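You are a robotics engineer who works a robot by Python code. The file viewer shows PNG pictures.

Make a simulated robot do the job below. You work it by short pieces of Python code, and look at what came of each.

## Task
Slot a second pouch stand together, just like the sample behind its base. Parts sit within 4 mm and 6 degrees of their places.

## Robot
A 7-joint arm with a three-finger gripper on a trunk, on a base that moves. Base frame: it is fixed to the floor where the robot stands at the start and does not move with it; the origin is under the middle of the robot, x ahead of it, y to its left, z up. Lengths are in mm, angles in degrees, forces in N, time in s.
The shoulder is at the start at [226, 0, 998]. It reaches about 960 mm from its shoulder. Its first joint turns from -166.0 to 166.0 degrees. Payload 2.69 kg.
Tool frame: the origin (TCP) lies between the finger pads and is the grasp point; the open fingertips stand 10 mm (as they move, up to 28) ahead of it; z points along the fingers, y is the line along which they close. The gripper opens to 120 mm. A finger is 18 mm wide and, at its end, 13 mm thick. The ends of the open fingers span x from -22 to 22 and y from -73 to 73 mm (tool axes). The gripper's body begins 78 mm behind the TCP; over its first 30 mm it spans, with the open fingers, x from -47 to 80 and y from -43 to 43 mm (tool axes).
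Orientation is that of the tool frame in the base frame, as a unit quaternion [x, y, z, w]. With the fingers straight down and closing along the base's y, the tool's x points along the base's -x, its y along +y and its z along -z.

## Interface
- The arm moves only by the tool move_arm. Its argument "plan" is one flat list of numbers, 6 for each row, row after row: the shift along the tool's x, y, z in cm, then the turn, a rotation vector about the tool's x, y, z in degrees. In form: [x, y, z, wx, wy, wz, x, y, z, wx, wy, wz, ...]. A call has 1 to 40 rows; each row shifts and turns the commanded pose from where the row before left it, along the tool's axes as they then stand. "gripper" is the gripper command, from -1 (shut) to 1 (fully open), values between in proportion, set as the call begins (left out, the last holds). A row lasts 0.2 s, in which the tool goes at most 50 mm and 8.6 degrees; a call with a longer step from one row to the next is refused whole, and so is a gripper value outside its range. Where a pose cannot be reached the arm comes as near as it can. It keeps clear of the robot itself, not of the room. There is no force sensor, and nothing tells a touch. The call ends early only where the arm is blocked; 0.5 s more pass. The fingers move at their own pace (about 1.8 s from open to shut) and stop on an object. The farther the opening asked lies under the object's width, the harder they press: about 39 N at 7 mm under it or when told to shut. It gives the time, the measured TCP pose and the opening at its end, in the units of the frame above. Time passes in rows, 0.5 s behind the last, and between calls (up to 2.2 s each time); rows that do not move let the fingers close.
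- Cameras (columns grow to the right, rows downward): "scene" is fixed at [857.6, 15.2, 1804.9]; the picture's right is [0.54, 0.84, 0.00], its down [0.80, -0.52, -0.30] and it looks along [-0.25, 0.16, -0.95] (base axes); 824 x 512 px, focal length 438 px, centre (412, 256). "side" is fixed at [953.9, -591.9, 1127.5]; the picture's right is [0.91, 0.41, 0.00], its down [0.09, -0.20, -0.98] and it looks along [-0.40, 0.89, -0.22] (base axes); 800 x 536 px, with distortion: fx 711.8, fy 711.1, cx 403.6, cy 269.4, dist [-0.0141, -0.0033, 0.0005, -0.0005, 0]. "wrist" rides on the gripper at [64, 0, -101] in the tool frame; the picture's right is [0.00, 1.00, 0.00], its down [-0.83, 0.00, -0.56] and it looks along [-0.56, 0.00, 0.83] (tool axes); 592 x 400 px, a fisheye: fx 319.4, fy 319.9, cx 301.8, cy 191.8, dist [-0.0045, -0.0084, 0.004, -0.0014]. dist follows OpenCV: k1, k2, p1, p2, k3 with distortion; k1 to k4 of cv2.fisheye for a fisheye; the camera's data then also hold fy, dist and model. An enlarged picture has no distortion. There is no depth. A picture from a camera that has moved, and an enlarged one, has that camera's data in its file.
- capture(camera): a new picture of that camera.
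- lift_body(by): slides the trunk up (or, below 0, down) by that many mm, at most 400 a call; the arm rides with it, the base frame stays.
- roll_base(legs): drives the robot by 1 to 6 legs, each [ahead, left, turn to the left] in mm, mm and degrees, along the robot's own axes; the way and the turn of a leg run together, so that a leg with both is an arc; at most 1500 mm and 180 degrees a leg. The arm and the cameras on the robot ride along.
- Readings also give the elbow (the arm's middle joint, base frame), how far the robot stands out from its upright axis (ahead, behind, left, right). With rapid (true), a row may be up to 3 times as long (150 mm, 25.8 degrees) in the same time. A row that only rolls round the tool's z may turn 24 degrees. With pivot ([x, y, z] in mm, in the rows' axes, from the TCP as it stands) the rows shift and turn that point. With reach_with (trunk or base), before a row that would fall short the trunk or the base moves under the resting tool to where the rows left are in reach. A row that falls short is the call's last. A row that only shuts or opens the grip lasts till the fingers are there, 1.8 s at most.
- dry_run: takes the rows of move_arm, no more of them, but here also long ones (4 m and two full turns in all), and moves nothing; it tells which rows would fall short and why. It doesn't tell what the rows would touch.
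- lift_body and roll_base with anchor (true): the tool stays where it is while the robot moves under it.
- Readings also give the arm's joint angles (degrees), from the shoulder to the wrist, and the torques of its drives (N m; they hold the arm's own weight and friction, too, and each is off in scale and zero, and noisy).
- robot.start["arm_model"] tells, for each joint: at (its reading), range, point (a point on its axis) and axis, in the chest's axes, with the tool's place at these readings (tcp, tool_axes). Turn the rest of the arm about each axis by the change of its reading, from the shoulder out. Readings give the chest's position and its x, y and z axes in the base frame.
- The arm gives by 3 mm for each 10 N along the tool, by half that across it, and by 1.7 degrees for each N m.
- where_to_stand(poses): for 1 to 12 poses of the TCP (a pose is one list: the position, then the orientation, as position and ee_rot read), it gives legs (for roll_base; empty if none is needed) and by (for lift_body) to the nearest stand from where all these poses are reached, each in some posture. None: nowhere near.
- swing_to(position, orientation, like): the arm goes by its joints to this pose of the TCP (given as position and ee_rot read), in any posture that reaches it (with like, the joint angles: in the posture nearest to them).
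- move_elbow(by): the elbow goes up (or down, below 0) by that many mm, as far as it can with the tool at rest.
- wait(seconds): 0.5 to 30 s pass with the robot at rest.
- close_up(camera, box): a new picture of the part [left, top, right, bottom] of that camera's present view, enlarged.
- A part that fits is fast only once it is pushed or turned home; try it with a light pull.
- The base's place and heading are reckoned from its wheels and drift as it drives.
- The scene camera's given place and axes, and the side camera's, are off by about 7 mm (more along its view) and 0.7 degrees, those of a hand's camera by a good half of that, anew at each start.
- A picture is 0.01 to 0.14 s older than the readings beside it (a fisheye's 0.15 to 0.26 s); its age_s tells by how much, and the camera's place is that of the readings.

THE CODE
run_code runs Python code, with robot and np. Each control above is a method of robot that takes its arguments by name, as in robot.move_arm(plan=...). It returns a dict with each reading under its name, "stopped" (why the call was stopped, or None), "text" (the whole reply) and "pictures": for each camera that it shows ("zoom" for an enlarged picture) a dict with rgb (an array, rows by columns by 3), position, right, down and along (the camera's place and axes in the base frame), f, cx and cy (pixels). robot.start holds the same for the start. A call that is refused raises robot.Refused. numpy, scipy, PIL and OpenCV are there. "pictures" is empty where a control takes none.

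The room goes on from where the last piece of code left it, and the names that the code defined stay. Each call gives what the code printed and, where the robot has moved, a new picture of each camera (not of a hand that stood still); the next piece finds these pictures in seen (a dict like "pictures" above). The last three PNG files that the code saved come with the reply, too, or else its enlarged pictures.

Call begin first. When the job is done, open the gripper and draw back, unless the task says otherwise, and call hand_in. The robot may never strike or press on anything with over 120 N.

Request:
begin()

```text
The code runs in /workdir/runs/start0.
clock: 0.0
position: [492.6, -67.4, 1018.6]
ee_rot: [0.0, 1.0, 0.0, 0.0]
width: 119.9
joint angles: [-56.2, 107.4, 50.2, 128.6, 50.0, 107.0, 95.1]
joint torques: [-0.04, 7.58, -9.0, -5.83, -0.05, 0.01, 0.02]
elbow: [433.2, 260.0, 1124.4]
trunk travel left (down, up): [-575.0, 38.0]
robot x, y, heading: [2.9, 2.0, 0.2]
stands out: [540.0, 306.0, 334.0, 306.0]
chest position: [125.7, 0.1, 998.7]
chest axes: [[1.0, 0.0, 0.0], [0.0, 1.0, 0.0], [0.0, 0.0, 1.0]]
at 0 s; pictures: scene, wrist, side
```

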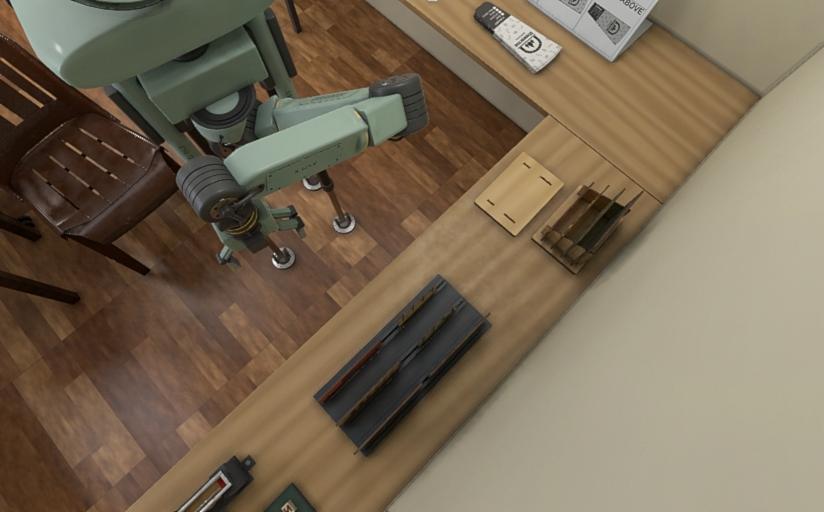

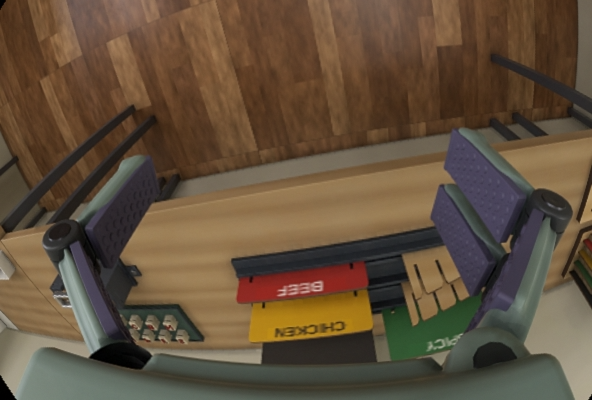

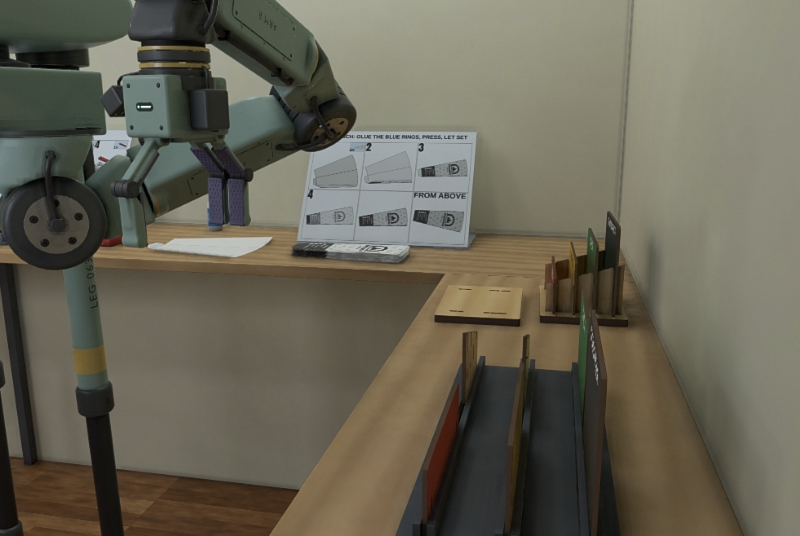

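```python
print(robot.start.keys())
print(robot.start['arm_model'])
print(robot.start['text'])
for k,v in robot.start['pictures'].items():
    print(k,{a:b for a,b in v.items() if a!='rgb'})
from PIL import Image
def save(p,name):
    Image.fromarray(np.asarray(p['rgb']).astype(np.uint8)).save(name)
r=robot.close_up(camera='scene',box=[465,135,665,285]); z1=r['pictures']['zoom']; save(z1,'a.png'); print({a:b for a,b in z1.items() if a!='rgb'}, z1['rgb'].shape)
r=robot.close_up(camera='scene',box=[290,260,520,470]); z2=r['pictures']['zoom']; save(z2,'b.png')
r=robot.close_up(camera='side',box=[420,195,650,345]); z3=r['pictures']['zoom']; save(z3,'c.png')
```

```text
dict_keys(['stopped', 'text', 'clock', 'position', 'ee_rot', 'width', 'joint angles', 'joint torques', 'elbow', 'trunk travel left (down, up)', 'robot x, y, heading', 'stands out', 'chest position', 'chest axes', 'pictures', 'arm_model'])
{'at': [-56.25, 107.37, 50.17, 128.56, 50.02, 106.98, 95.13], 'range': [[-164.0, 164.0], [-66.0, 124.0], [-147.0, 147.0], [2.0, 147.0], [-164.0, 164.0], [-115.0, 115.0], [-172.0, 172.0]], 'point': [[100.0, 0.0, 100.0], [100.0, 0.0, 0.0], [157.3, 85.7, 32.2], [309.7, 265.0, 129.0], [345.9, 164.3, 184.3], [366.9, -68.9, 255.8], [366.9, -68.9, 185.8]], 'axis': [[0.0, 0.0, -1.0], [0.8315, -0.5556, 0.0], [0.5303, 0.7936, 0.2985], [0.6599, -0.1653, -0.7329], [0.0857, -0.9526, 0.292], [0.996, 0.0897, 0.0], [0.0, 0.0, -1.0]], 'slides': [False, False, False, False, False, False, False], 'tcp': [366.9, -68.9, 20.4], 'tool_axes': [[-1.0, -0.0002, 0.0], [-0.0002, 1.0, 0.0], [0.0, 0.0, -1.0]]}
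clock: 0.0
position: [492.6, -67.4, 1018.6]
ee_rot: [0.0, 1.0, 0.0, 0.0]
width: 119.9
joint angles: [-56.2, 107.4, 50.2, 128.6, 50.0, 107.0, 95.1]
joint torques: [-0.04, 7.58, -9.0, -5.83, -0.05, 0.01, 0.02]
elbow: [433.2, 260.0, 1124.4]
trunk travel left (down, up): [-575.0, 38.0]
robot x, y, heading: [2.9, 2.0, 0.2]
stands out: [540.0, 306.0, 334.0, 306.0]
chest position: [125.7, 0.1, 998.7]
chest axes: [[1.0, 0.0, 0.0], [0.0, 1.0, 0.0], [0.0, 0.0, 1.0]]
scene {'position': array([ 857.6,   15.2, 1804.9]), 'right': array([0.5404, 0.8414, 0.    ]), 'down': array([ 0.8019, -0.515 , -0.3029]), 'along': array([-0.2549,  0.1637, -0.953 ]), 'f': 438.0, 'cx': 412.0, 'cy': 256.0, 'age_s': 0.032}
wrist {'position': array([ 426.9,  -70. , 1120.8]), 'right': array([-4.7e-03,  1.0e+00, -9.0e-04]), 'down': array([0.8313, 0.0044, 0.5557]), 'along': array([ 0.5557,  0.002 , -0.8313]), 'f': 319.4, 'cx': 301.8, 'cy': 191.8, 'fy': 319.9, 'dist': array([-0.0045, -0.0084,  0.004 , -0.0014]), 'model': 'fisheye', 'age_s': 0.221}
side {'position': array([ 953.9, -591.9, 1127.5]), 'right': array([0.912 , 0.4102, 0.    ]), 'down': array([ 0.091 , -0.2023, -0.9751]), 'along': array([-0.4   ,  0.8893, -0.2219]), 'f': 711.8, 'cx': 403.6, 'cy': 269.4, 'fy': 711.1, 'dist': array([-0.0141, -0.0033,  0.0005, -0.0005,  0.    ]), 'model': 'radial', 'age_s': 0.019}
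{'position': array([ 857.6,   15.2, 1804.9]), 'right': array([0.5404, 0.8414, 0.    ]), 'down': array([ 0.8019, -0.515 , -0.3029]), 'along': array([-0.2549,  0.1637, -0.953 ]), 'f': 1494.9, 'cx': -110.2, 'cy': 413.0, 'age_s': 0.032} (512, 824, 3)
at 0 s; pictures: a.png, b.png, c.png
```

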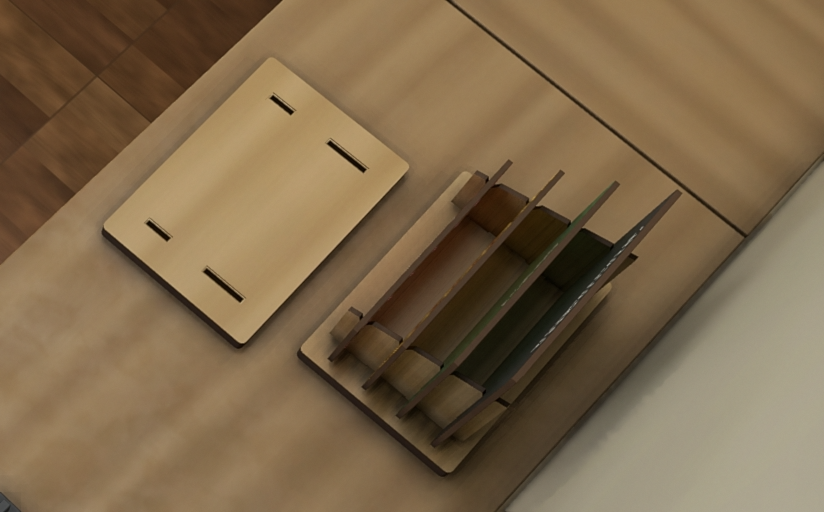

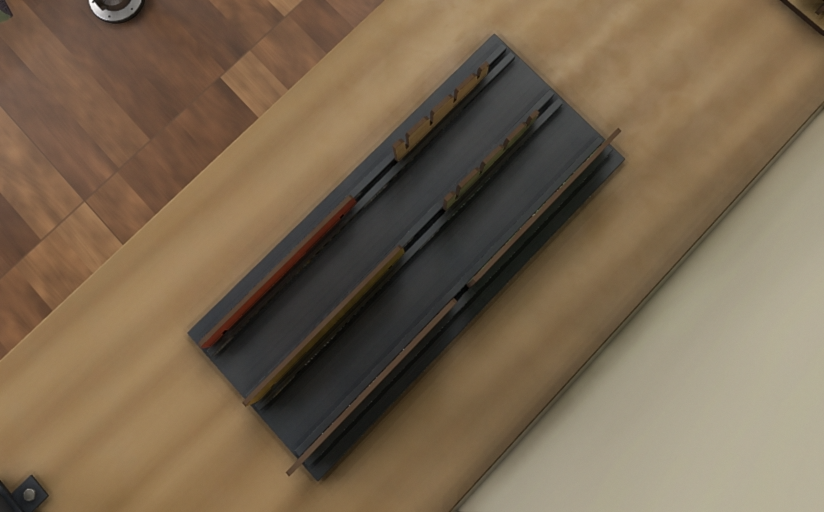

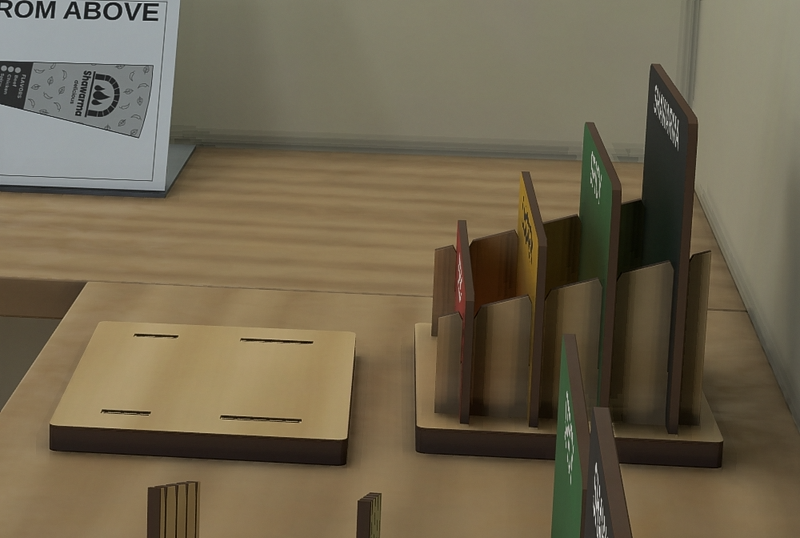

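```python
r=robot.close_up(camera='side',box=[370,280,650,536]); z4=r['pictures']['zoom']; save(z4,'a.png')
r=robot.close_up(camera='wrist',box=[220,215,500,400]); z5=r['pictures']['zoom']; save(z5,'b.png'); print({a:b for a,b in z5.items() if a!='rgb'}, z5['rgb'].shape)
r=robot.close_up(camera='side',box=[520,205,650,335]); z6=r['pictures']['zoom']; save(z6,'c.png')
```

```text
{'position': array([ 426.9,  -70. , 1120.8]), 'right': array([-4.7e-03,  1.0e+00, -9.0e-04]), 'down': array([0.8313, 0.0044, 0.5557]), 'along': array([ 0.5557,  0.002 , -0.8313]), 'f': 497.2, 'cx': 153.7, 'cy': 47.9, 'age_s': 0.221} (592, 592, 3)
at 0 s; pictures: a.png, b.png, c.png
```

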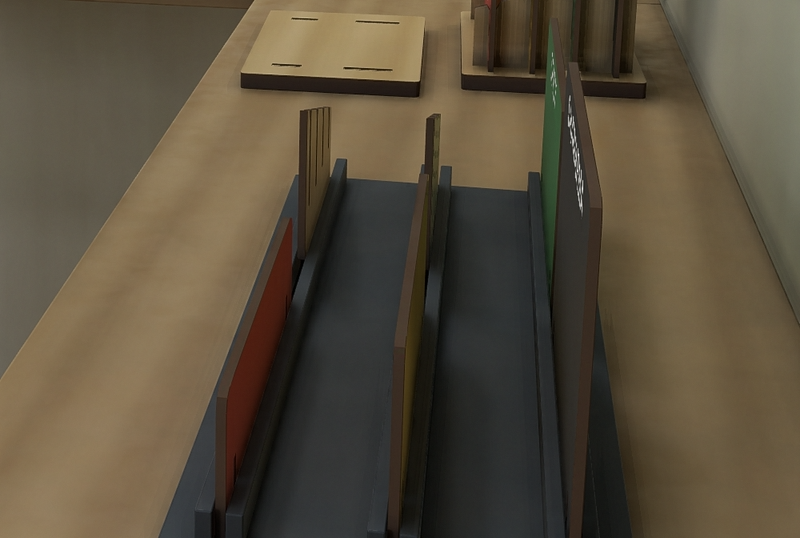

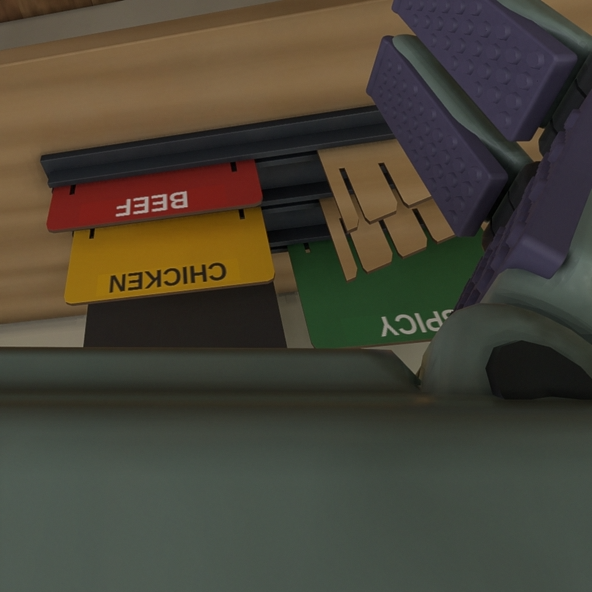

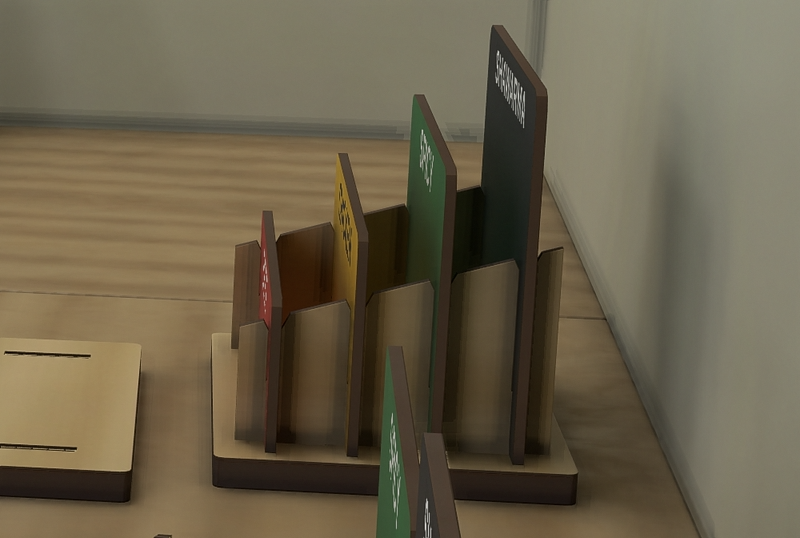

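```python
import cv2
from scipy.spatial.transform import Rotation as R
np.set_printoptions(precision=2,suppress=True,linewidth=150)
def ray(p,u,v):
    f=p['f']; fy=p.get('fy',f)
    K=np.array([[f,0,p['cx']],[0,fy,p['cy']],[0,0,1.]])
    pt=np.array([[[u,v]]],float)
    if p.get('model')=='fisheye':
        x,y=cv2.fisheye.undistortPoints(pt,K,np.array(p['dist'],float)).ravel()
    elif p.get('model')=='radial':
        x,y=cv2.undistortPoints(pt,K,np.array(p['dist'],float)).ravel()
    else:
        x,y=(u-p['cx'])/f,(v-p['cy'])/fy
    d=x*np.array(p['right'])+y*np.array(p['down'])+np.array(p['along'])
    return np.array(p['position'],float),d/np.linalg.norm(d)
def proj(p,P):
    P=np.atleast_2d(np.array(P,float))
    Rm=np.array([p['right'],p['down'],p['along']])
    c=(P-np.array(p['position']))@Rm.T
    f=p['f']; fy=p.get('fy',f)
    K=np.array([[f,0,p['cx']],[0,fy,p['cy']],[0,0,1.]])
    if p.get('model')=='fisheye':
        o,_=cv2.fisheye.projectPoints(c[None],np.zeros(3),np.zeros(3),K,np.array(p['dist'],float)); return o.reshape(-1,2)
    elif p.get('model')=='radial':
        o,_=cv2.projectPoints(c,np.zeros(3),np.zeros(3),K,np.array(p['dist'],float)); return o.reshape(-1,2)
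    return np.c_[f*c[:,0]/c[:,2]+p['cx'],fy*c[:,1]/c[:,2]+p['cy']]
def tri(*obs):
    A=np.zeros((3,3));b=np.zeros(3);rs=[]
    for p,u,v in obs:
        o,d=ray(p,u,v);M=np.eye(3)-np.outer(d,d);A+=M;b+=M@o;rs.append((o,M))
    X=np.linalg.solve(A,b)
    return X,np.array([np.linalg.norm(M@(X-o)) for o,M in rs])
def onz(p,u,v,z):
    o,d=ray(p,u,v);return o+d*(z-o[2])/d[2]
for a,b in [((272,56),(98,321)),((411,167),(355,332)),((241,346),(348,438)),((102,231),(50,423)),((282,103),(156,336)),((347,155),(277,341)),((158,229),(126,412)),((223,284),(260,419)),((680,191),(655,65)),((617,182),(589,122)),((562,172),(526,172)),((511,161),(462,220))]:
    print(a,b,*tri((z1,*a),(z3,*b)))
for a,b in [((495,34),(297,175)),((619,130),(555,18)),((455,300),(573,63)),((290,472),(596,205)),((352,199),(288,218)),((203,346),(221,397)),((402,248),(425,174)),((245,403),(400,346))]:
    print(a,b,*tri((z2,*a),(z4,*b)))
```

```text
(272, 56) (98, 321) [513.13 579.96 814.6 ] [2.17 2.17]
(411, 167) (355, 332) [642.21 609.28 815.26] [2.09 2.09]
(241, 346) (348, 438) [688.41 420.26 816.7 ] [3.26 3.26]
(102, 231) (50, 423) [562.4  388.86 816.7 ] [2.36 2.36]
(282, 103) (156, 336) [550.09 562.33 814.74] [3.31 3.31]
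(347, 155) (277, 341) [609.98 576.14 815.08] [3. 3.]
(158, 229) (126, 412) [583.79 424.73 815.04] [3.68 3.68]
(223, 284) (260, 419) [643.23 438.45 815.04] [3.17 3.17]
(680, 191) (655, 65) [776.23 657.25 954.03] [1.42 1.42]
(617, 182) (589, 122) [746.81 649.29 924.77] [1.83 1.83]
(562, 172) (526, 172) [718.13 642.15 898.5 ] [2.09 2.09]
(511, 161) (462, 220) [688.49 635.95 872.52] [2.02 2.02]
(495, 34) (297, 175) [666.79 216.43 810.62] [3.57 3.57]
(619, 130) (555, 18) [812.5  234.97 919.65] [2.92 2.92]
(455, 300) (573, 63) [853.08  44.21 948.35] [3.04 3.04]
(290, 472) (596, 205) [ 889.14 -124.4   949.32] [2.88 2.88]
(352, 199) (288, 218) [733.18  18.06 866.74] [2.75 2.75]
(203, 346) (221, 397) [ 769.28 -149.47  867.21] [2.66 2.66]
(402, 248) (425, 174) [793.44  31.78 892.66] [2.58 2.58]
(245, 403) (400, 346) [ 828.82 -137.59  893.71] [3.72 3.72]
at 0 s; pictures: none, as the robot has not moved
```

```python
r=robot.roll_base(legs=[[100,110,0]])
print(r['text'])
print({k:v for k,v in r.items() if k not in('pictures','text')})
for k,v in r['pictures'].items():
    print(k,{a:b for a,b in v.items() if a!='rgb'})
```

```text
clock: 1.8
position: [591.3, 39.5, 1018.4]
ee_rot: [-0.001, 1.0, 0.0, 0.0]
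width: 119.9
joint angles: [-56.2, 107.4, 50.2, 128.6, 50.0, 107.0, 95.1]
joint torques: [-0.3, 8.34, -8.52, -5.86, -0.06, 0.0, 0.09]
elbow: [531.3, 371.5, 1122.8]
trunk travel left (down, up): [-575.0, 38.0]
robot x, y, heading: [95.0, 108.9, 0.4]
stands out: [540.0, 306.0, 334.0, 306.0]
chest position: [223.8, 107.5, 998.3]
chest axes: [[1.0, 0.0022, -0.0002], [-0.0022, 1.0, -0.0002], [0.0002, 0.0002, 1.0]]
{'stopped': None, 'clock': 1.8, 'position': [591.3, 39.5, 1018.4], 'ee_rot': [-0.001, 1.0, 0.0, 0.0], 'width': 119.9, 'joint angles': [-56.2, 107.4, 50.2, 128.6, 50.0, 107.0, 95.1], 'joint torques': [-0.3, 8.34, -8.52, -5.86, -0.06, 0.0, 0.09], 'elbow': [531.3, 371.5, 1122.8], 'trunk travel left (down, up)': [-575.0, 38.0], 'robot x, y, heading': [95.0, 108.9, 0.4], 'stands out': [540.0, 306.0, 334.0, 306.0], 'chest position': [223.8, 107.5, 998.3], 'chest axes': [[1.0, 0.0022, -0.0002], [-0.0022, 1.0, -0.0002], [0.0002, 0.0002, 1.0]]}
at 2 s; pictures: scene, wrist, side
```

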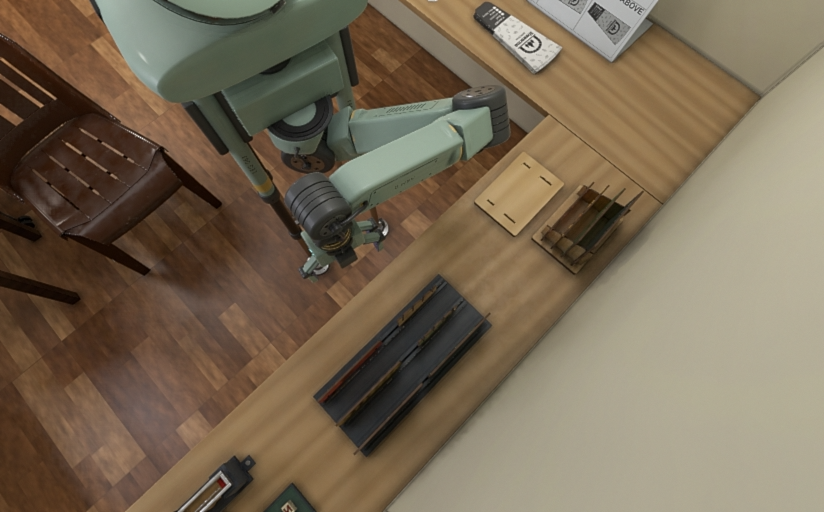

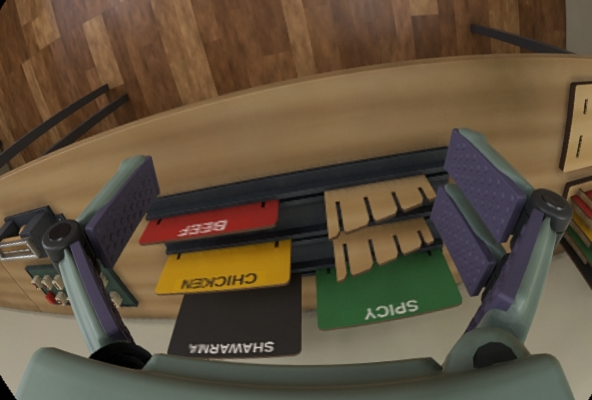

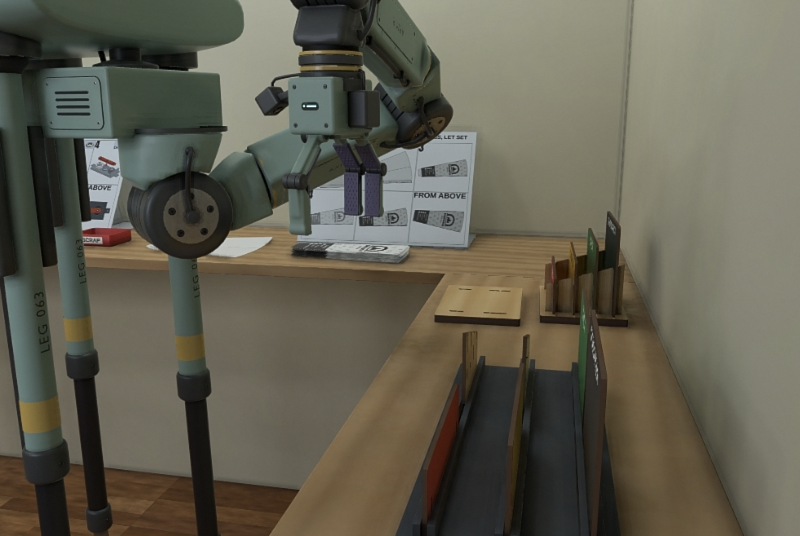

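```python
TH=np.radians(13.0)
RT=R.from_euler('z',TH).as_matrix()
def T2B(p): return (RT@np.array(p,float).T).T
def B2T(p): return (RT.T@np.array(p,float).T).T
def ori(yaw,pitch=0,roll=0):
    # yaw: direction of tool x in table frame; pitch about tool y; roll about tool x
    a=np.radians(yaw)
    M=np.array([[np.cos(a),np.sin(a),0],[np.sin(a),-np.cos(a),0],[0,0,-1.]]).T
    return RT@M@R.from_euler('y',pitch,degrees=True).as_matrix()@R.from_euler('x',roll,degrees=True).as_matrix()
last=r
cmdP=np.array(r['position']); cmdR=R.from_quat(r['ee_rot']).as_matrix()
LOG=[]
def mk_rows(P0,R0,P1,R1,step=40,astep=7.5):
    rv=R.from_matrix(R0.T@R1).as_rotvec()
    ang=np.degrees(np.linalg.norm(rv))
    n=int(max(1,np.ceil(np.linalg.norm(P1-P0)/step),np.ceil(ang/astep)))
    rows=[];Rc=R0.copy()
    for i in range(n):
        d=Rc.T@(P1-P0)/n
        rows+=list(d/10)+list(np.degrees(rv)/n)
        Rc=Rc@R.from_rotvec(rv/n).as_matrix()
    return [float(x) for x in rows]
def rep(r):
    P=np.array(r['position']);Rm=R.from_quat(r['ee_rot']).as_matrix()
    e=np.degrees(R.from_matrix(cmdR.T@Rm).as_rotvec())
    print('t',r['clock'],'T',B2T(P),'err',B2T(P-cmdP),'rot',e,'w',r['width'],'q',r['joint angles'],'elb',B2T(r['elbow']),'chz',r['chest position'][2],r['stopped'] or '')
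def go(pT=None,Rm=None,g=None,step=40,astep=7.5,hold=1,dry=False,quiet=False):
    global cmdP,cmdR,last
    P1=cmdP if pT is None else T2B(pT); R1=cmdR if Rm is None else Rm
    rows=mk_rows(cmdP,cmdR,P1,R1,step,astep)+[0.]*6*hold
    if dry:
        d=robot.dry_run(plan=rows);print(d['text']);return d
    kw={} if g is None else {'gripper':g}
    r=robot.move_arm(plan=rows,**kw)
    cmdP,cmdR=P1,R1;last=r
    LOG.append((cmdP.copy(),cmdR.copy(),{k:v for k,v in r.items() if k!='pictures'}))
    if not quiet or r['stopped']: rep(r)
    return r
print(B2T(cmdP))
for n,p in dict(base=(601.5,499.6,815),rackc=(666.8,216.4,810),spicy=(812.5,235,920),sh1=(853,44,948),sh2=(889,-124,949),b1=(733,18,867),b2=(769,-149.5,867),c1=(793.4,31.8,893),c2=(828.8,-137.6,893),samp=(776,657,954)).items(): print(n,B2T(p))
go([630,-20,1000],ori(180),dry=True)
r=go([630,-20,1000],ori(180))
print(r['text'],r['pictures'].keys())
p=robot.capture(camera='wrist')['pictures']['wrist']
Rm=R.from_quat(r['ee_rot']).as_matrix()
print(Rm.T@(p['position']-np.array(r['position'])),Rm.T@p['right'],Rm.T@p['along'])
```

```text
[ 585.03  -94.53 1018.4 ]
base [698.47 351.49 815.  ]
rackc [698.39  60.86 810.  ]
spicy [844.54  46.2  920.  ]
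sh1 [ 841.04 -149.01  948.  ]
sh2 [ 838.32 -320.8   949.  ]
b1 [ 718.26 -147.35  867.  ]
b2 [ 715.66 -318.66  867.  ]
c1 [ 780.22 -147.49  893.  ]
c2 [ 776.6  -320.51  893.  ]
samp [903.9 465.6 954. ]
every row is in reach
t 2.9 T [626.64 -19.67 998.8 ] err [-3.36  0.33 -1.2 ] rot [-0.11 -0.01 -0.1 ] w 119.9 q [-73.1, 106.9, 54.4, 128.8, 53.6, 104.7, 101.0] elb [ 533.77  312.02 1123.6 ] chz 998.3 
clock: 2.9
position: [615.0, 121.8, 998.8]
ee_rot: [-0.114, 0.993, 0.001, 0.0]
width: 119.9
joint angles: [-73.1, 106.9, 54.4, 128.8, 53.6, 104.7, 101.0]
joint torques: [0.14, 8.7, -9.97, -5.05, -0.07, 0.04, 0.02]
elbow: [449.9, 424.1, 1123.6]
joints allow a turn about the tool's z of: [70.0, -30.0]
trunk travel left (down, up): [-575.0, 38.0]
robot x, y, heading: [95.4, 109.3, 0.4]
stands out: [567.0, 306.0, 381.0, 306.0]
chest position: [225.2, 108.4, 998.3]
chest axes: [[1.0, 0.0021, 0.0002], [-0.0021, 1.0, 0.0001], [-0.0002, -0.0001, 1.0]] dict_keys([])
[  64.55   -1.1  -101.82] [ 0.01  1.   -0.  ] [-0.56  0.    0.83]
at 3 s; pictures: scene, wrist, side
```

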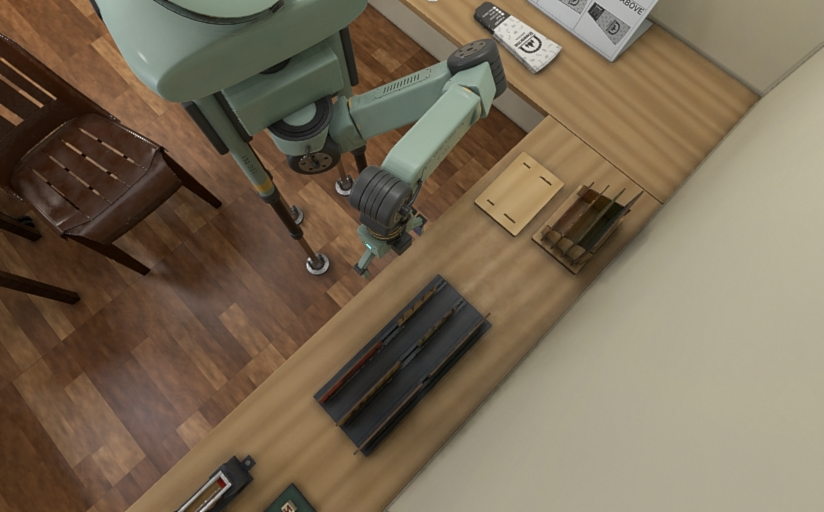

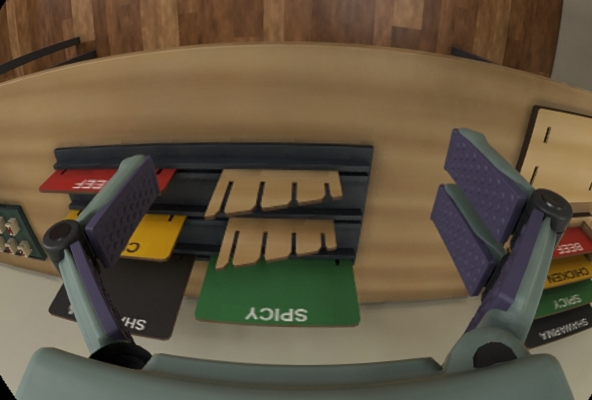

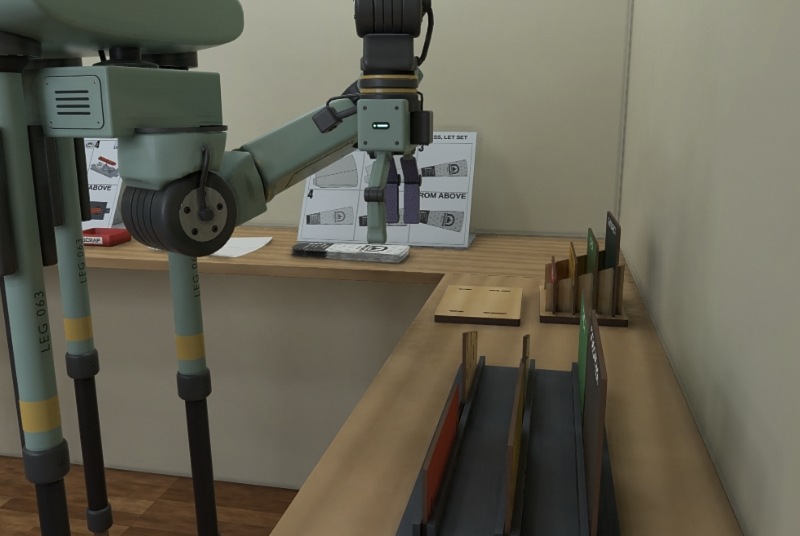

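```python
PIC={}
def cu(name,cam,box,fn=None):
    r=robot.close_up(camera=cam,box=[int(b) for b in box]); p=dict(r['pictures']['zoom'])
    p['cmdP']=cmdP.copy();p['cmdR']=cmdR.copy();p['cam']=cam;p['read']={k:v for k,v in last.items() if k not in('pictures','text')}
    PIC[name]=p
    if fn: save(p,fn)
    return p
def cap(name,cam,fn=None):
    r=robot.capture(camera=cam); p=dict(r['pictures'][cam])
    p['cmdP']=cmdP.copy();p['cmdR']=cmdR.copy();p['cam']=cam;p['read']={k:v for k,v in last.items() if k not in('pictures','text')}
    PIC[name]=p
    if fn: save(p,fn)
    return p
def info(p): print({a:b for a,b in p.items() if a not in('rgb','read','cmdR')},p['rgb'].shape)
cap('r1f','wrist')
info(cu('r1','wrist',[185,135,385,335],'a.png'))
info(cu('r1b','wrist',[195,150,355,280],'b.png'))
def FK(r):
    m=robot.start['arm_model']
    M=np.eye(4)
    for q,q0,pt,ax in zip(r['joint angles'],m['at'],m['point'],m['axis']):
        ax=np.array(ax)/np.linalg.norm(ax);Rr=R.from_rotvec(ax*np.radians(q-q0)).as_matrix()
        A=np.eye(4);A[:3,:3]=Rr;A[:3,3]=np.array(pt)-Rr@np.array(pt);M=M@A
    P=M[:3,:3]@np.array(m['tcp'])+M[:3,3];Rm=M[:3,:3]@np.array(m['tool_axes']).T
    return P,Rm
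print(FK(last)[0]+np.array([224.5,108,998.4]),cmdP,last['position'])
for i in range(3):
    r=robot.wait(seconds=0.5);print(r['position'],r['ee_rot'],r['chest position'],r['joint angles'],robot.capture(camera='wrist')['pictures']['wrist']['position'])
```

```text
{'position': array([ 552.4,  105.9, 1100.6]), 'right': array([-0.23,  0.97,  0.  ]), 'down': array([0.81, 0.19, 0.56]), 'along': array([ 0.54,  0.13, -0.83]), 'f': 844.5, 'cx': 349.2, 'cy': 161.3, 'age_s': 0.254, 'cmdP': array([ 618.35,  122.23, 1000.  ]), 'cam': 'wrist'} (592, 592, 3)
{'position': array([ 552.4,  105.9, 1100.6]), 'right': array([-0.23,  0.97,  0.  ]), 'down': array([0.81, 0.19, 0.56]), 'along': array([ 0.54,  0.13, -0.83]), 'f': 1117.3, 'cx': 399.2, 'cy': 207.4, 'age_s': 0.254, 'cmdP': array([ 618.35,  122.23, 1000.  ]), 'cam': 'wrist'} (592, 592, 3)
[616.06 122.19 998.29] [ 618.35  122.23 1000.  ] [615.0, 121.8, 998.8]
[615.0, 121.7, 998.7] [-0.114, 0.993, 0.002, 0.001] [225.3, 108.5, 998.3] [-73.0, 106.9, 54.4, 128.9, 53.6, 104.7, 101.0] [ 552.4  105.7 1100.5]
[615.0, 121.6, 998.8] [-0.114, 0.993, 0.002, 0.001] [225.3, 108.5, 998.3] [-73.0, 106.9, 54.4, 128.9, 53.6, 104.7, 101.0] [ 552.4  105.6 1100.5]
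[615.0, 121.6, 998.8] [-0.114, 0.993, 0.002, 0.001] [225.3, 108.5, 998.3] [-73.0, 106.9, 54.4, 128.9, 53.6, 104.7, 101.0] [ 552.4  105.6 1100.5]
at 4 s; pictures: scene, wrist, side, a.png, b.png
```

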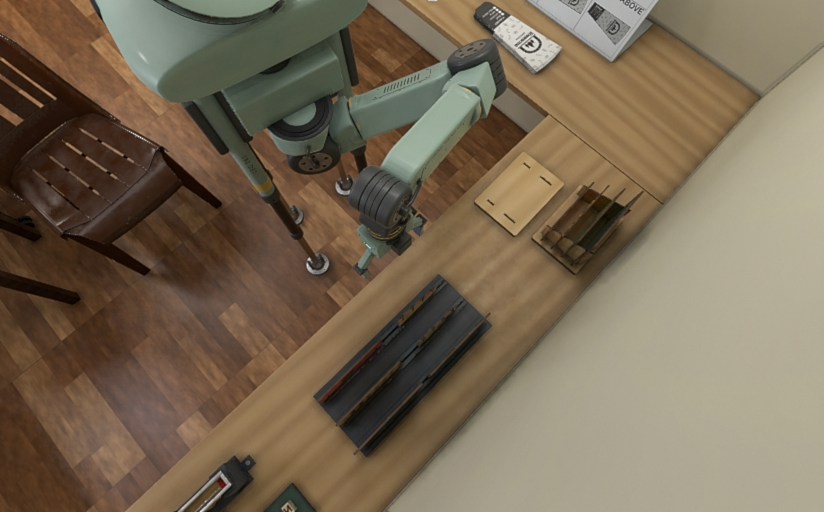

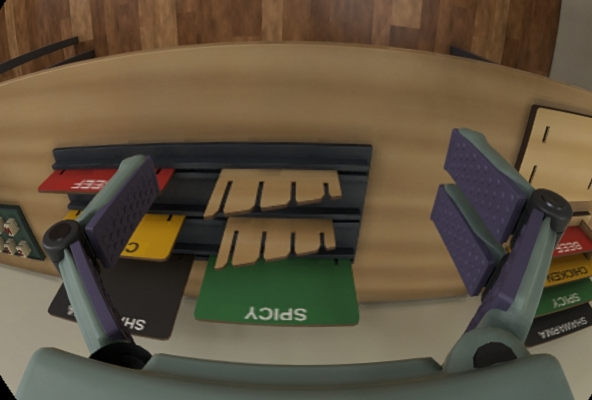

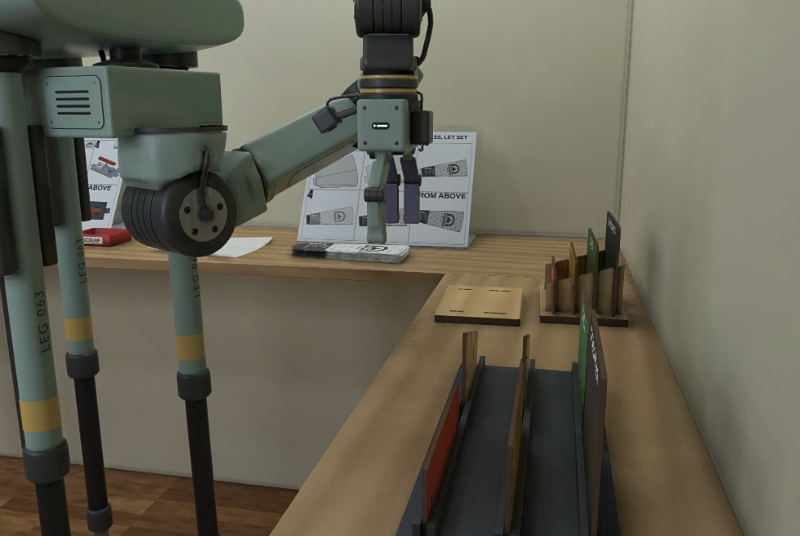

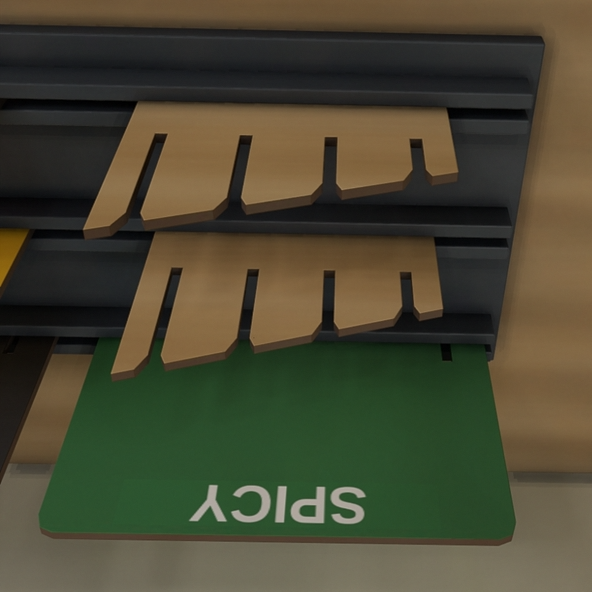

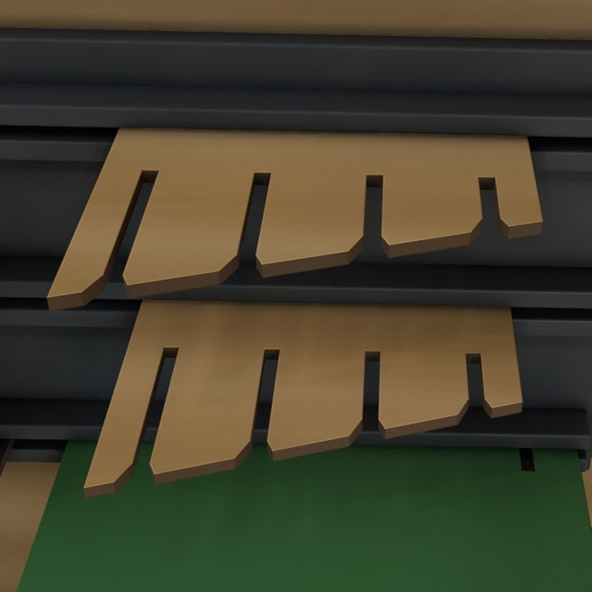

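```python
def dry(path):
    P0,R0=cmdP,cmdR;rows=[]
    for pT,Rm in path:
        P1=T2B(pT);rows+=mk_rows(P0,R0,P1,Rm,step=150,astep=25);P0,R0=P1,Rm
    d=robot.dry_run(plan=rows);print(len(rows)//6,d['text']);return d
dry([([630,-20,1000],ori(270))])
dry([([630,-20,1000],ori(120))])
dry([([700,351,1000],ori(180)),([700,351,930],ori(180)),([700,351,930],ori(270)),([700,351,930],ori(360))])
dry([([720,0,1000],ori(270)),([720,0,870],ori(270)),([720,0,1000],ori(270)),([700,281,1000],ori(360)),([700,281,860],ori(360))])
dry([([840,-235,1050],ori(270)),([840,-235,930],ori(270)),([840,-235,1080],ori(270)),([745,351,1080],ori(270)),([745,351,930],ori(270))])
```

```text
4 every row is in reach
3 every row is in reach
12 every row is in reach
11 every row is in reach
11 would fall short: row 10 (row 10: the arm would meet the robot's body; short by 93.0 mm and 0.0 degrees; another posture of the arm reaches the last pose; with reach_with the robot looks for a place from which the rows are in reach)
at 4 s; pictures: scene, wrist, side
```

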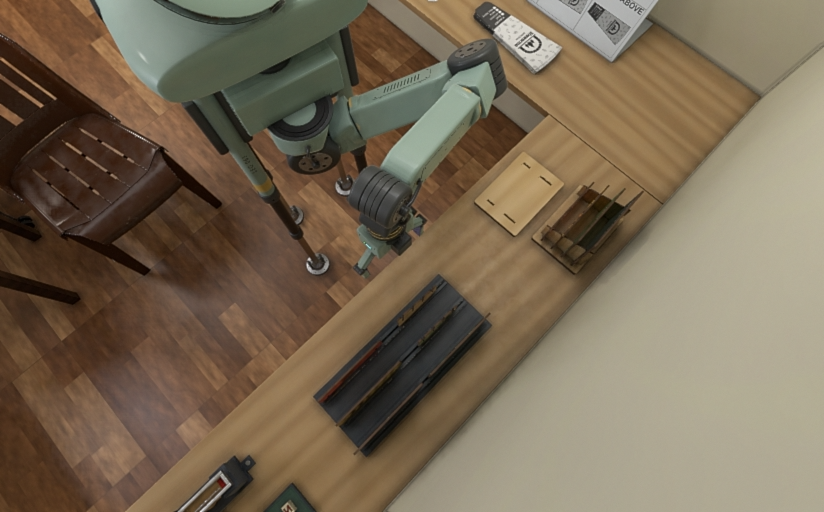

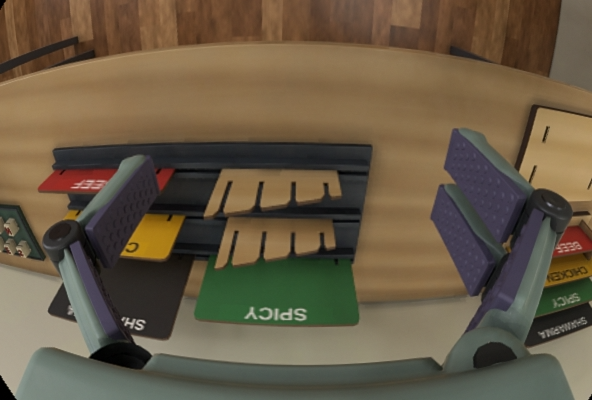

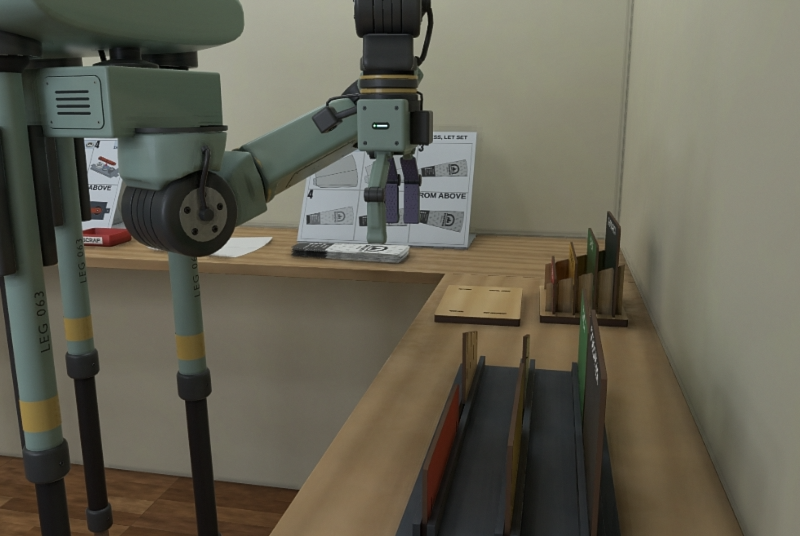

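```python
r=go([680,351,970],ori(180),hold=3)
cap('b1f','wrist')
info(cu('b1','wrist',[150,20,450,250],'a.png'))
info(cu('s1','wrist',[180,180,420,370],'b.png'))
```

```text
t 7.1 T [679.66 352.24 970.6 ] err [-0.34  1.24  0.6 ] rot [0.   0.   0.03] w 119.9 q [-109.4, 105.0, 70.9, 101.5, 70.9, 104.9, 170.0] elb [ 336.24  379.28 1100.6 ] chz 996.9 
{'position': array([ 519.5,  479.4, 1072.3]), 'right': array([-0.23,  0.97,  0.  ]), 'down': array([0.81, 0.19, 0.56]), 'along': array([ 0.54,  0.13, -0.83]), 'f': 516.6, 'cx': 300.1, 'cy': 413.8, 'age_s': 0.23, 'cmdP': array([583.61, 494.97, 970.  ]), 'cam': 'wrist'} (592, 592, 3)
{'position': array([ 519.5,  479.4, 1072.3]), 'right': array([-0.23,  0.97,  0.  ]), 'down': array([0.81, 0.19, 0.56]), 'along': array([ 0.54,  0.13, -0.83]), 'f': 662.5, 'cx': 300.9, 'cy': 88.7, 'age_s': 0.23, 'cmdP': array([583.61, 494.97, 970.  ]), 'cam': 'wrist'} (592, 592, 3)
at 7 s; pictures: scene, wrist, side, a.png, b.png
```

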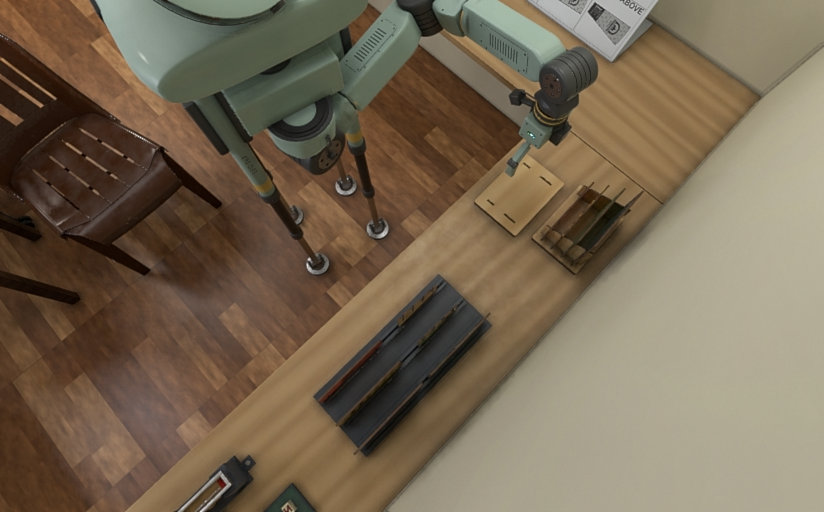

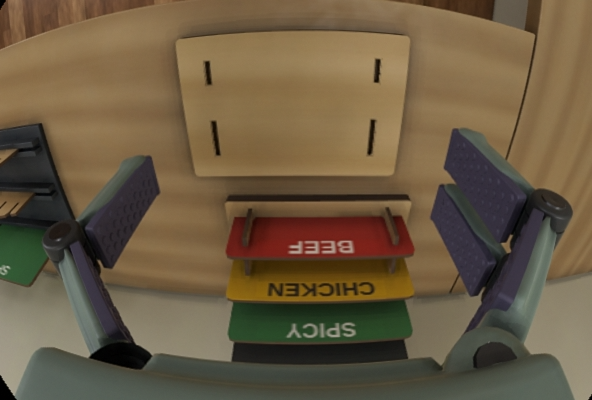

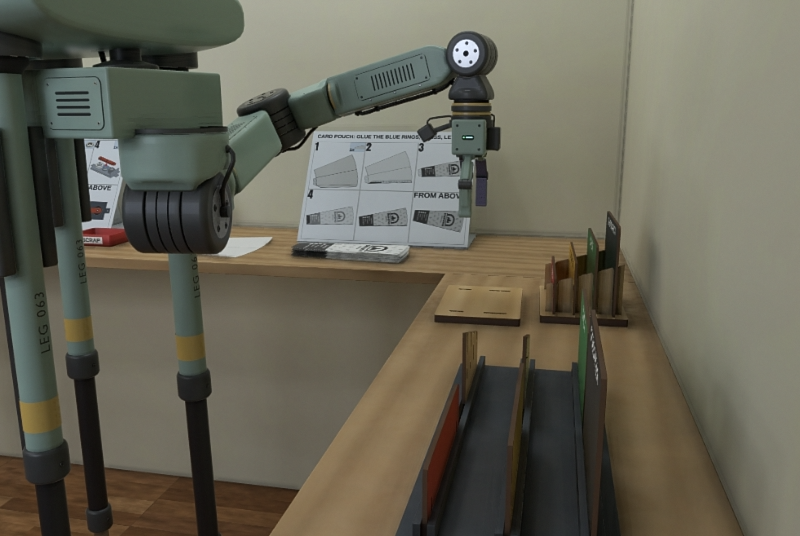

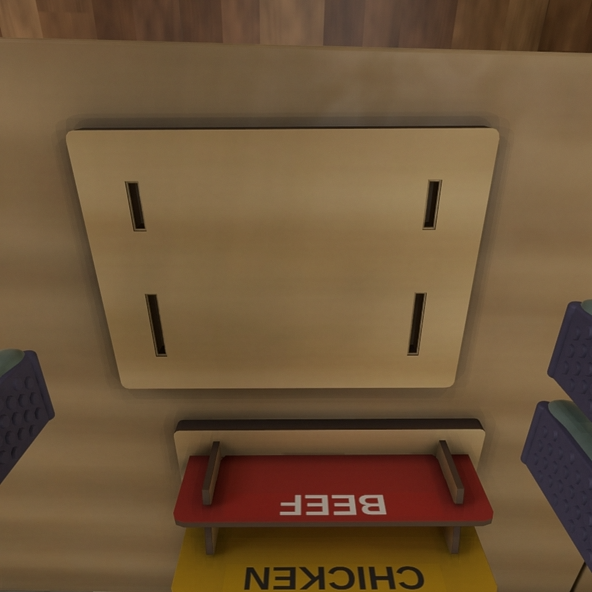

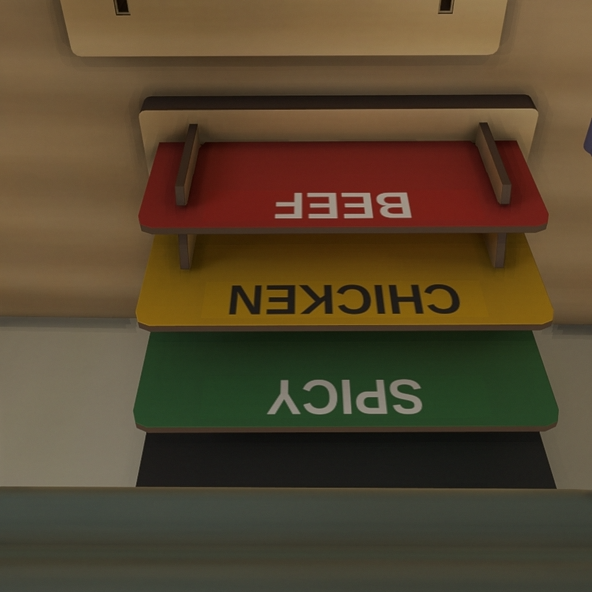

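```python
info(cu('b1s0','wrist',[180,45,236,101],'a.png'))
info(cu('b1s1','wrist',[186,110,242,166],'b.png'))
info(cu('b1s3','wrist',[344,110,400,166],'c.png'))
info(cu('b1s2','wrist',[350,43,406,99]))
```

```text
{'position': array([ 519.5,  479.4, 1072.3]), 'right': array([-0.23,  0.97,  0.  ]), 'down': array([0.81, 0.19, 0.56]), 'along': array([ 0.54,  0.13, -0.83]), 'f': 2208.4, 'cx': 1014.1, 'cy': 1201.6, 'age_s': 0.23, 'cmdP': array([583.61, 494.97, 970.  ]), 'cam': 'wrist'} (592, 592, 3)
{'position': array([ 519.5,  479.4, 1072.3]), 'right': array([-0.23,  0.97,  0.  ]), 'down': array([0.81, 0.19, 0.56]), 'along': array([ 0.54,  0.13, -0.83]), 'f': 2208.4, 'cx': 934.7, 'cy': 689.0, 'age_s': 0.23, 'cmdP': array([583.61, 494.97, 970.  ]), 'cam': 'wrist'} (592, 592, 3)
{'position': array([ 519.5,  479.4, 1072.3]), 'right': array([-0.23,  0.97,  0.  ]), 'down': array([0.81, 0.19, 0.56]), 'along': array([ 0.54,  0.13, -0.83]), 'f': 2208.4, 'cx': -210.4, 'cy': 684.1, 'age_s': 0.23, 'cmdP': array([583.61, 494.97, 970.  ]), 'cam': 'wrist'} (592, 592, 3)
{'position': array([ 519.5,  479.4, 1072.3]), 'right': array([-0.23,  0.97,  0.  ]), 'down': array([0.81, 0.19, 0.56]), 'along': array([ 0.54,  0.13, -0.83]), 'f': 2208.4, 'cx': -283.4, 'cy': 1207.0, 'age_s': 0.23, 'cmdP': array([583.61, 494.97, 970.  ]), 'cam': 'wrist'} (592, 592, 3)
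at 7 s; pictures: a.png, b.png, c.png
```

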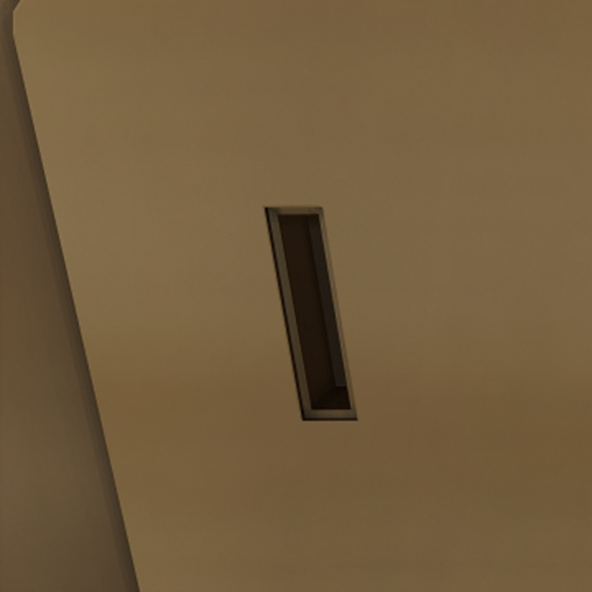

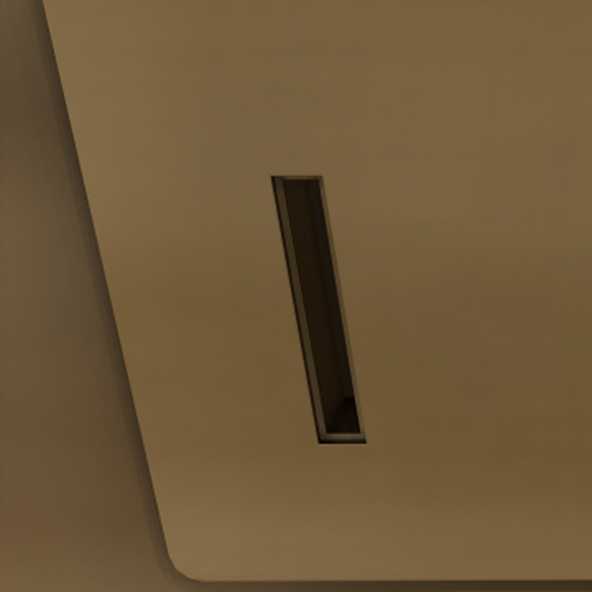

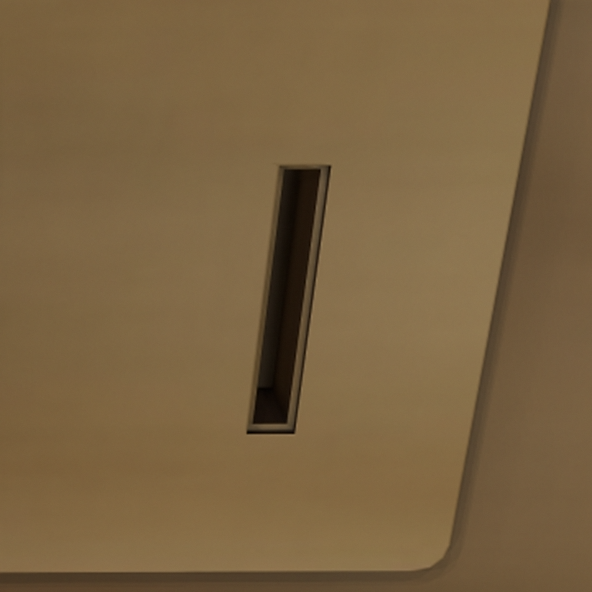

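```python
for n,cs in dict(b1s0=[(264.5,207),(323,207),(357.5,420),(302.5,420)],b1s1=[(271,176),(324,176),(367,443),(318.5,443.5)],b1s3=[(278,164.5),(331,165),(295,433.5),(246.5,433.5)]).items():
    print(n,np.array([B2T(onz(PIC[n],*c,815)) for c in cs]))
SL=[(660,281),(721,281),(660,421),(721,421)]
def boxat(f,PT,half):
    c=proj(f,T2B(PT))[0]
    W,H=f['rgb'].shape[1],f['rgb'].shape[0]
    x=np.clip(c[0],half,W-half);y=np.clip(c[1],half,H-half)
    return [round(x-half),round(y-half),round(x+half),round(y+half)]
def boxof(f,PTs,m=8):
    c=proj(f,T2B(np.array(PTs,float)))
    W,H=f['rgb'].shape[1],f['rgb'].shape[0]
    return [max(0,c[:,0].min()-m),max(0,c[:,1].min()-m),min(W,c[:,0].max()+m),min(H,c[:,1].max()+m)]
print(np.array([B2T(onz(PIC['b1'],*c,815)) for c in [(135,206),(156,325),(432,205),(416,324),(65,128),(501,127),(122,388),(453,387)]]))
```

```text
b1s0 [[657.74 269.91 815.  ]
 [657.71 276.21 815.  ]
 [680.03 276.32 815.  ]
 [680.06 270.09 815.  ]]
b1s1 [[711.76 270.35 815.  ]
 [711.74 276.78 815.  ]
 [748.02 276.95 815.  ]
 [748.11 270.61 815.  ]]
b1s3 [[710.4  410.03 815.  ]
 [710.44 416.47 815.  ]
 [746.83 416.89 815.  ]
 [746.86 410.57 815.  ]]
[[668.58 272.74 815.  ]
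 [729.22 273.49 815.  ]
 [667.58 412.92 815.  ]
 [728.12 413.18 815.  ]
 [636.34 247.76 815.  ]
 [635.19 438.36 815.  ]
 [768.74 247.82 815.  ]
 [767.38 439.7  815.  ]]
at 7 s; pictures: none, as the robot has not moved
```

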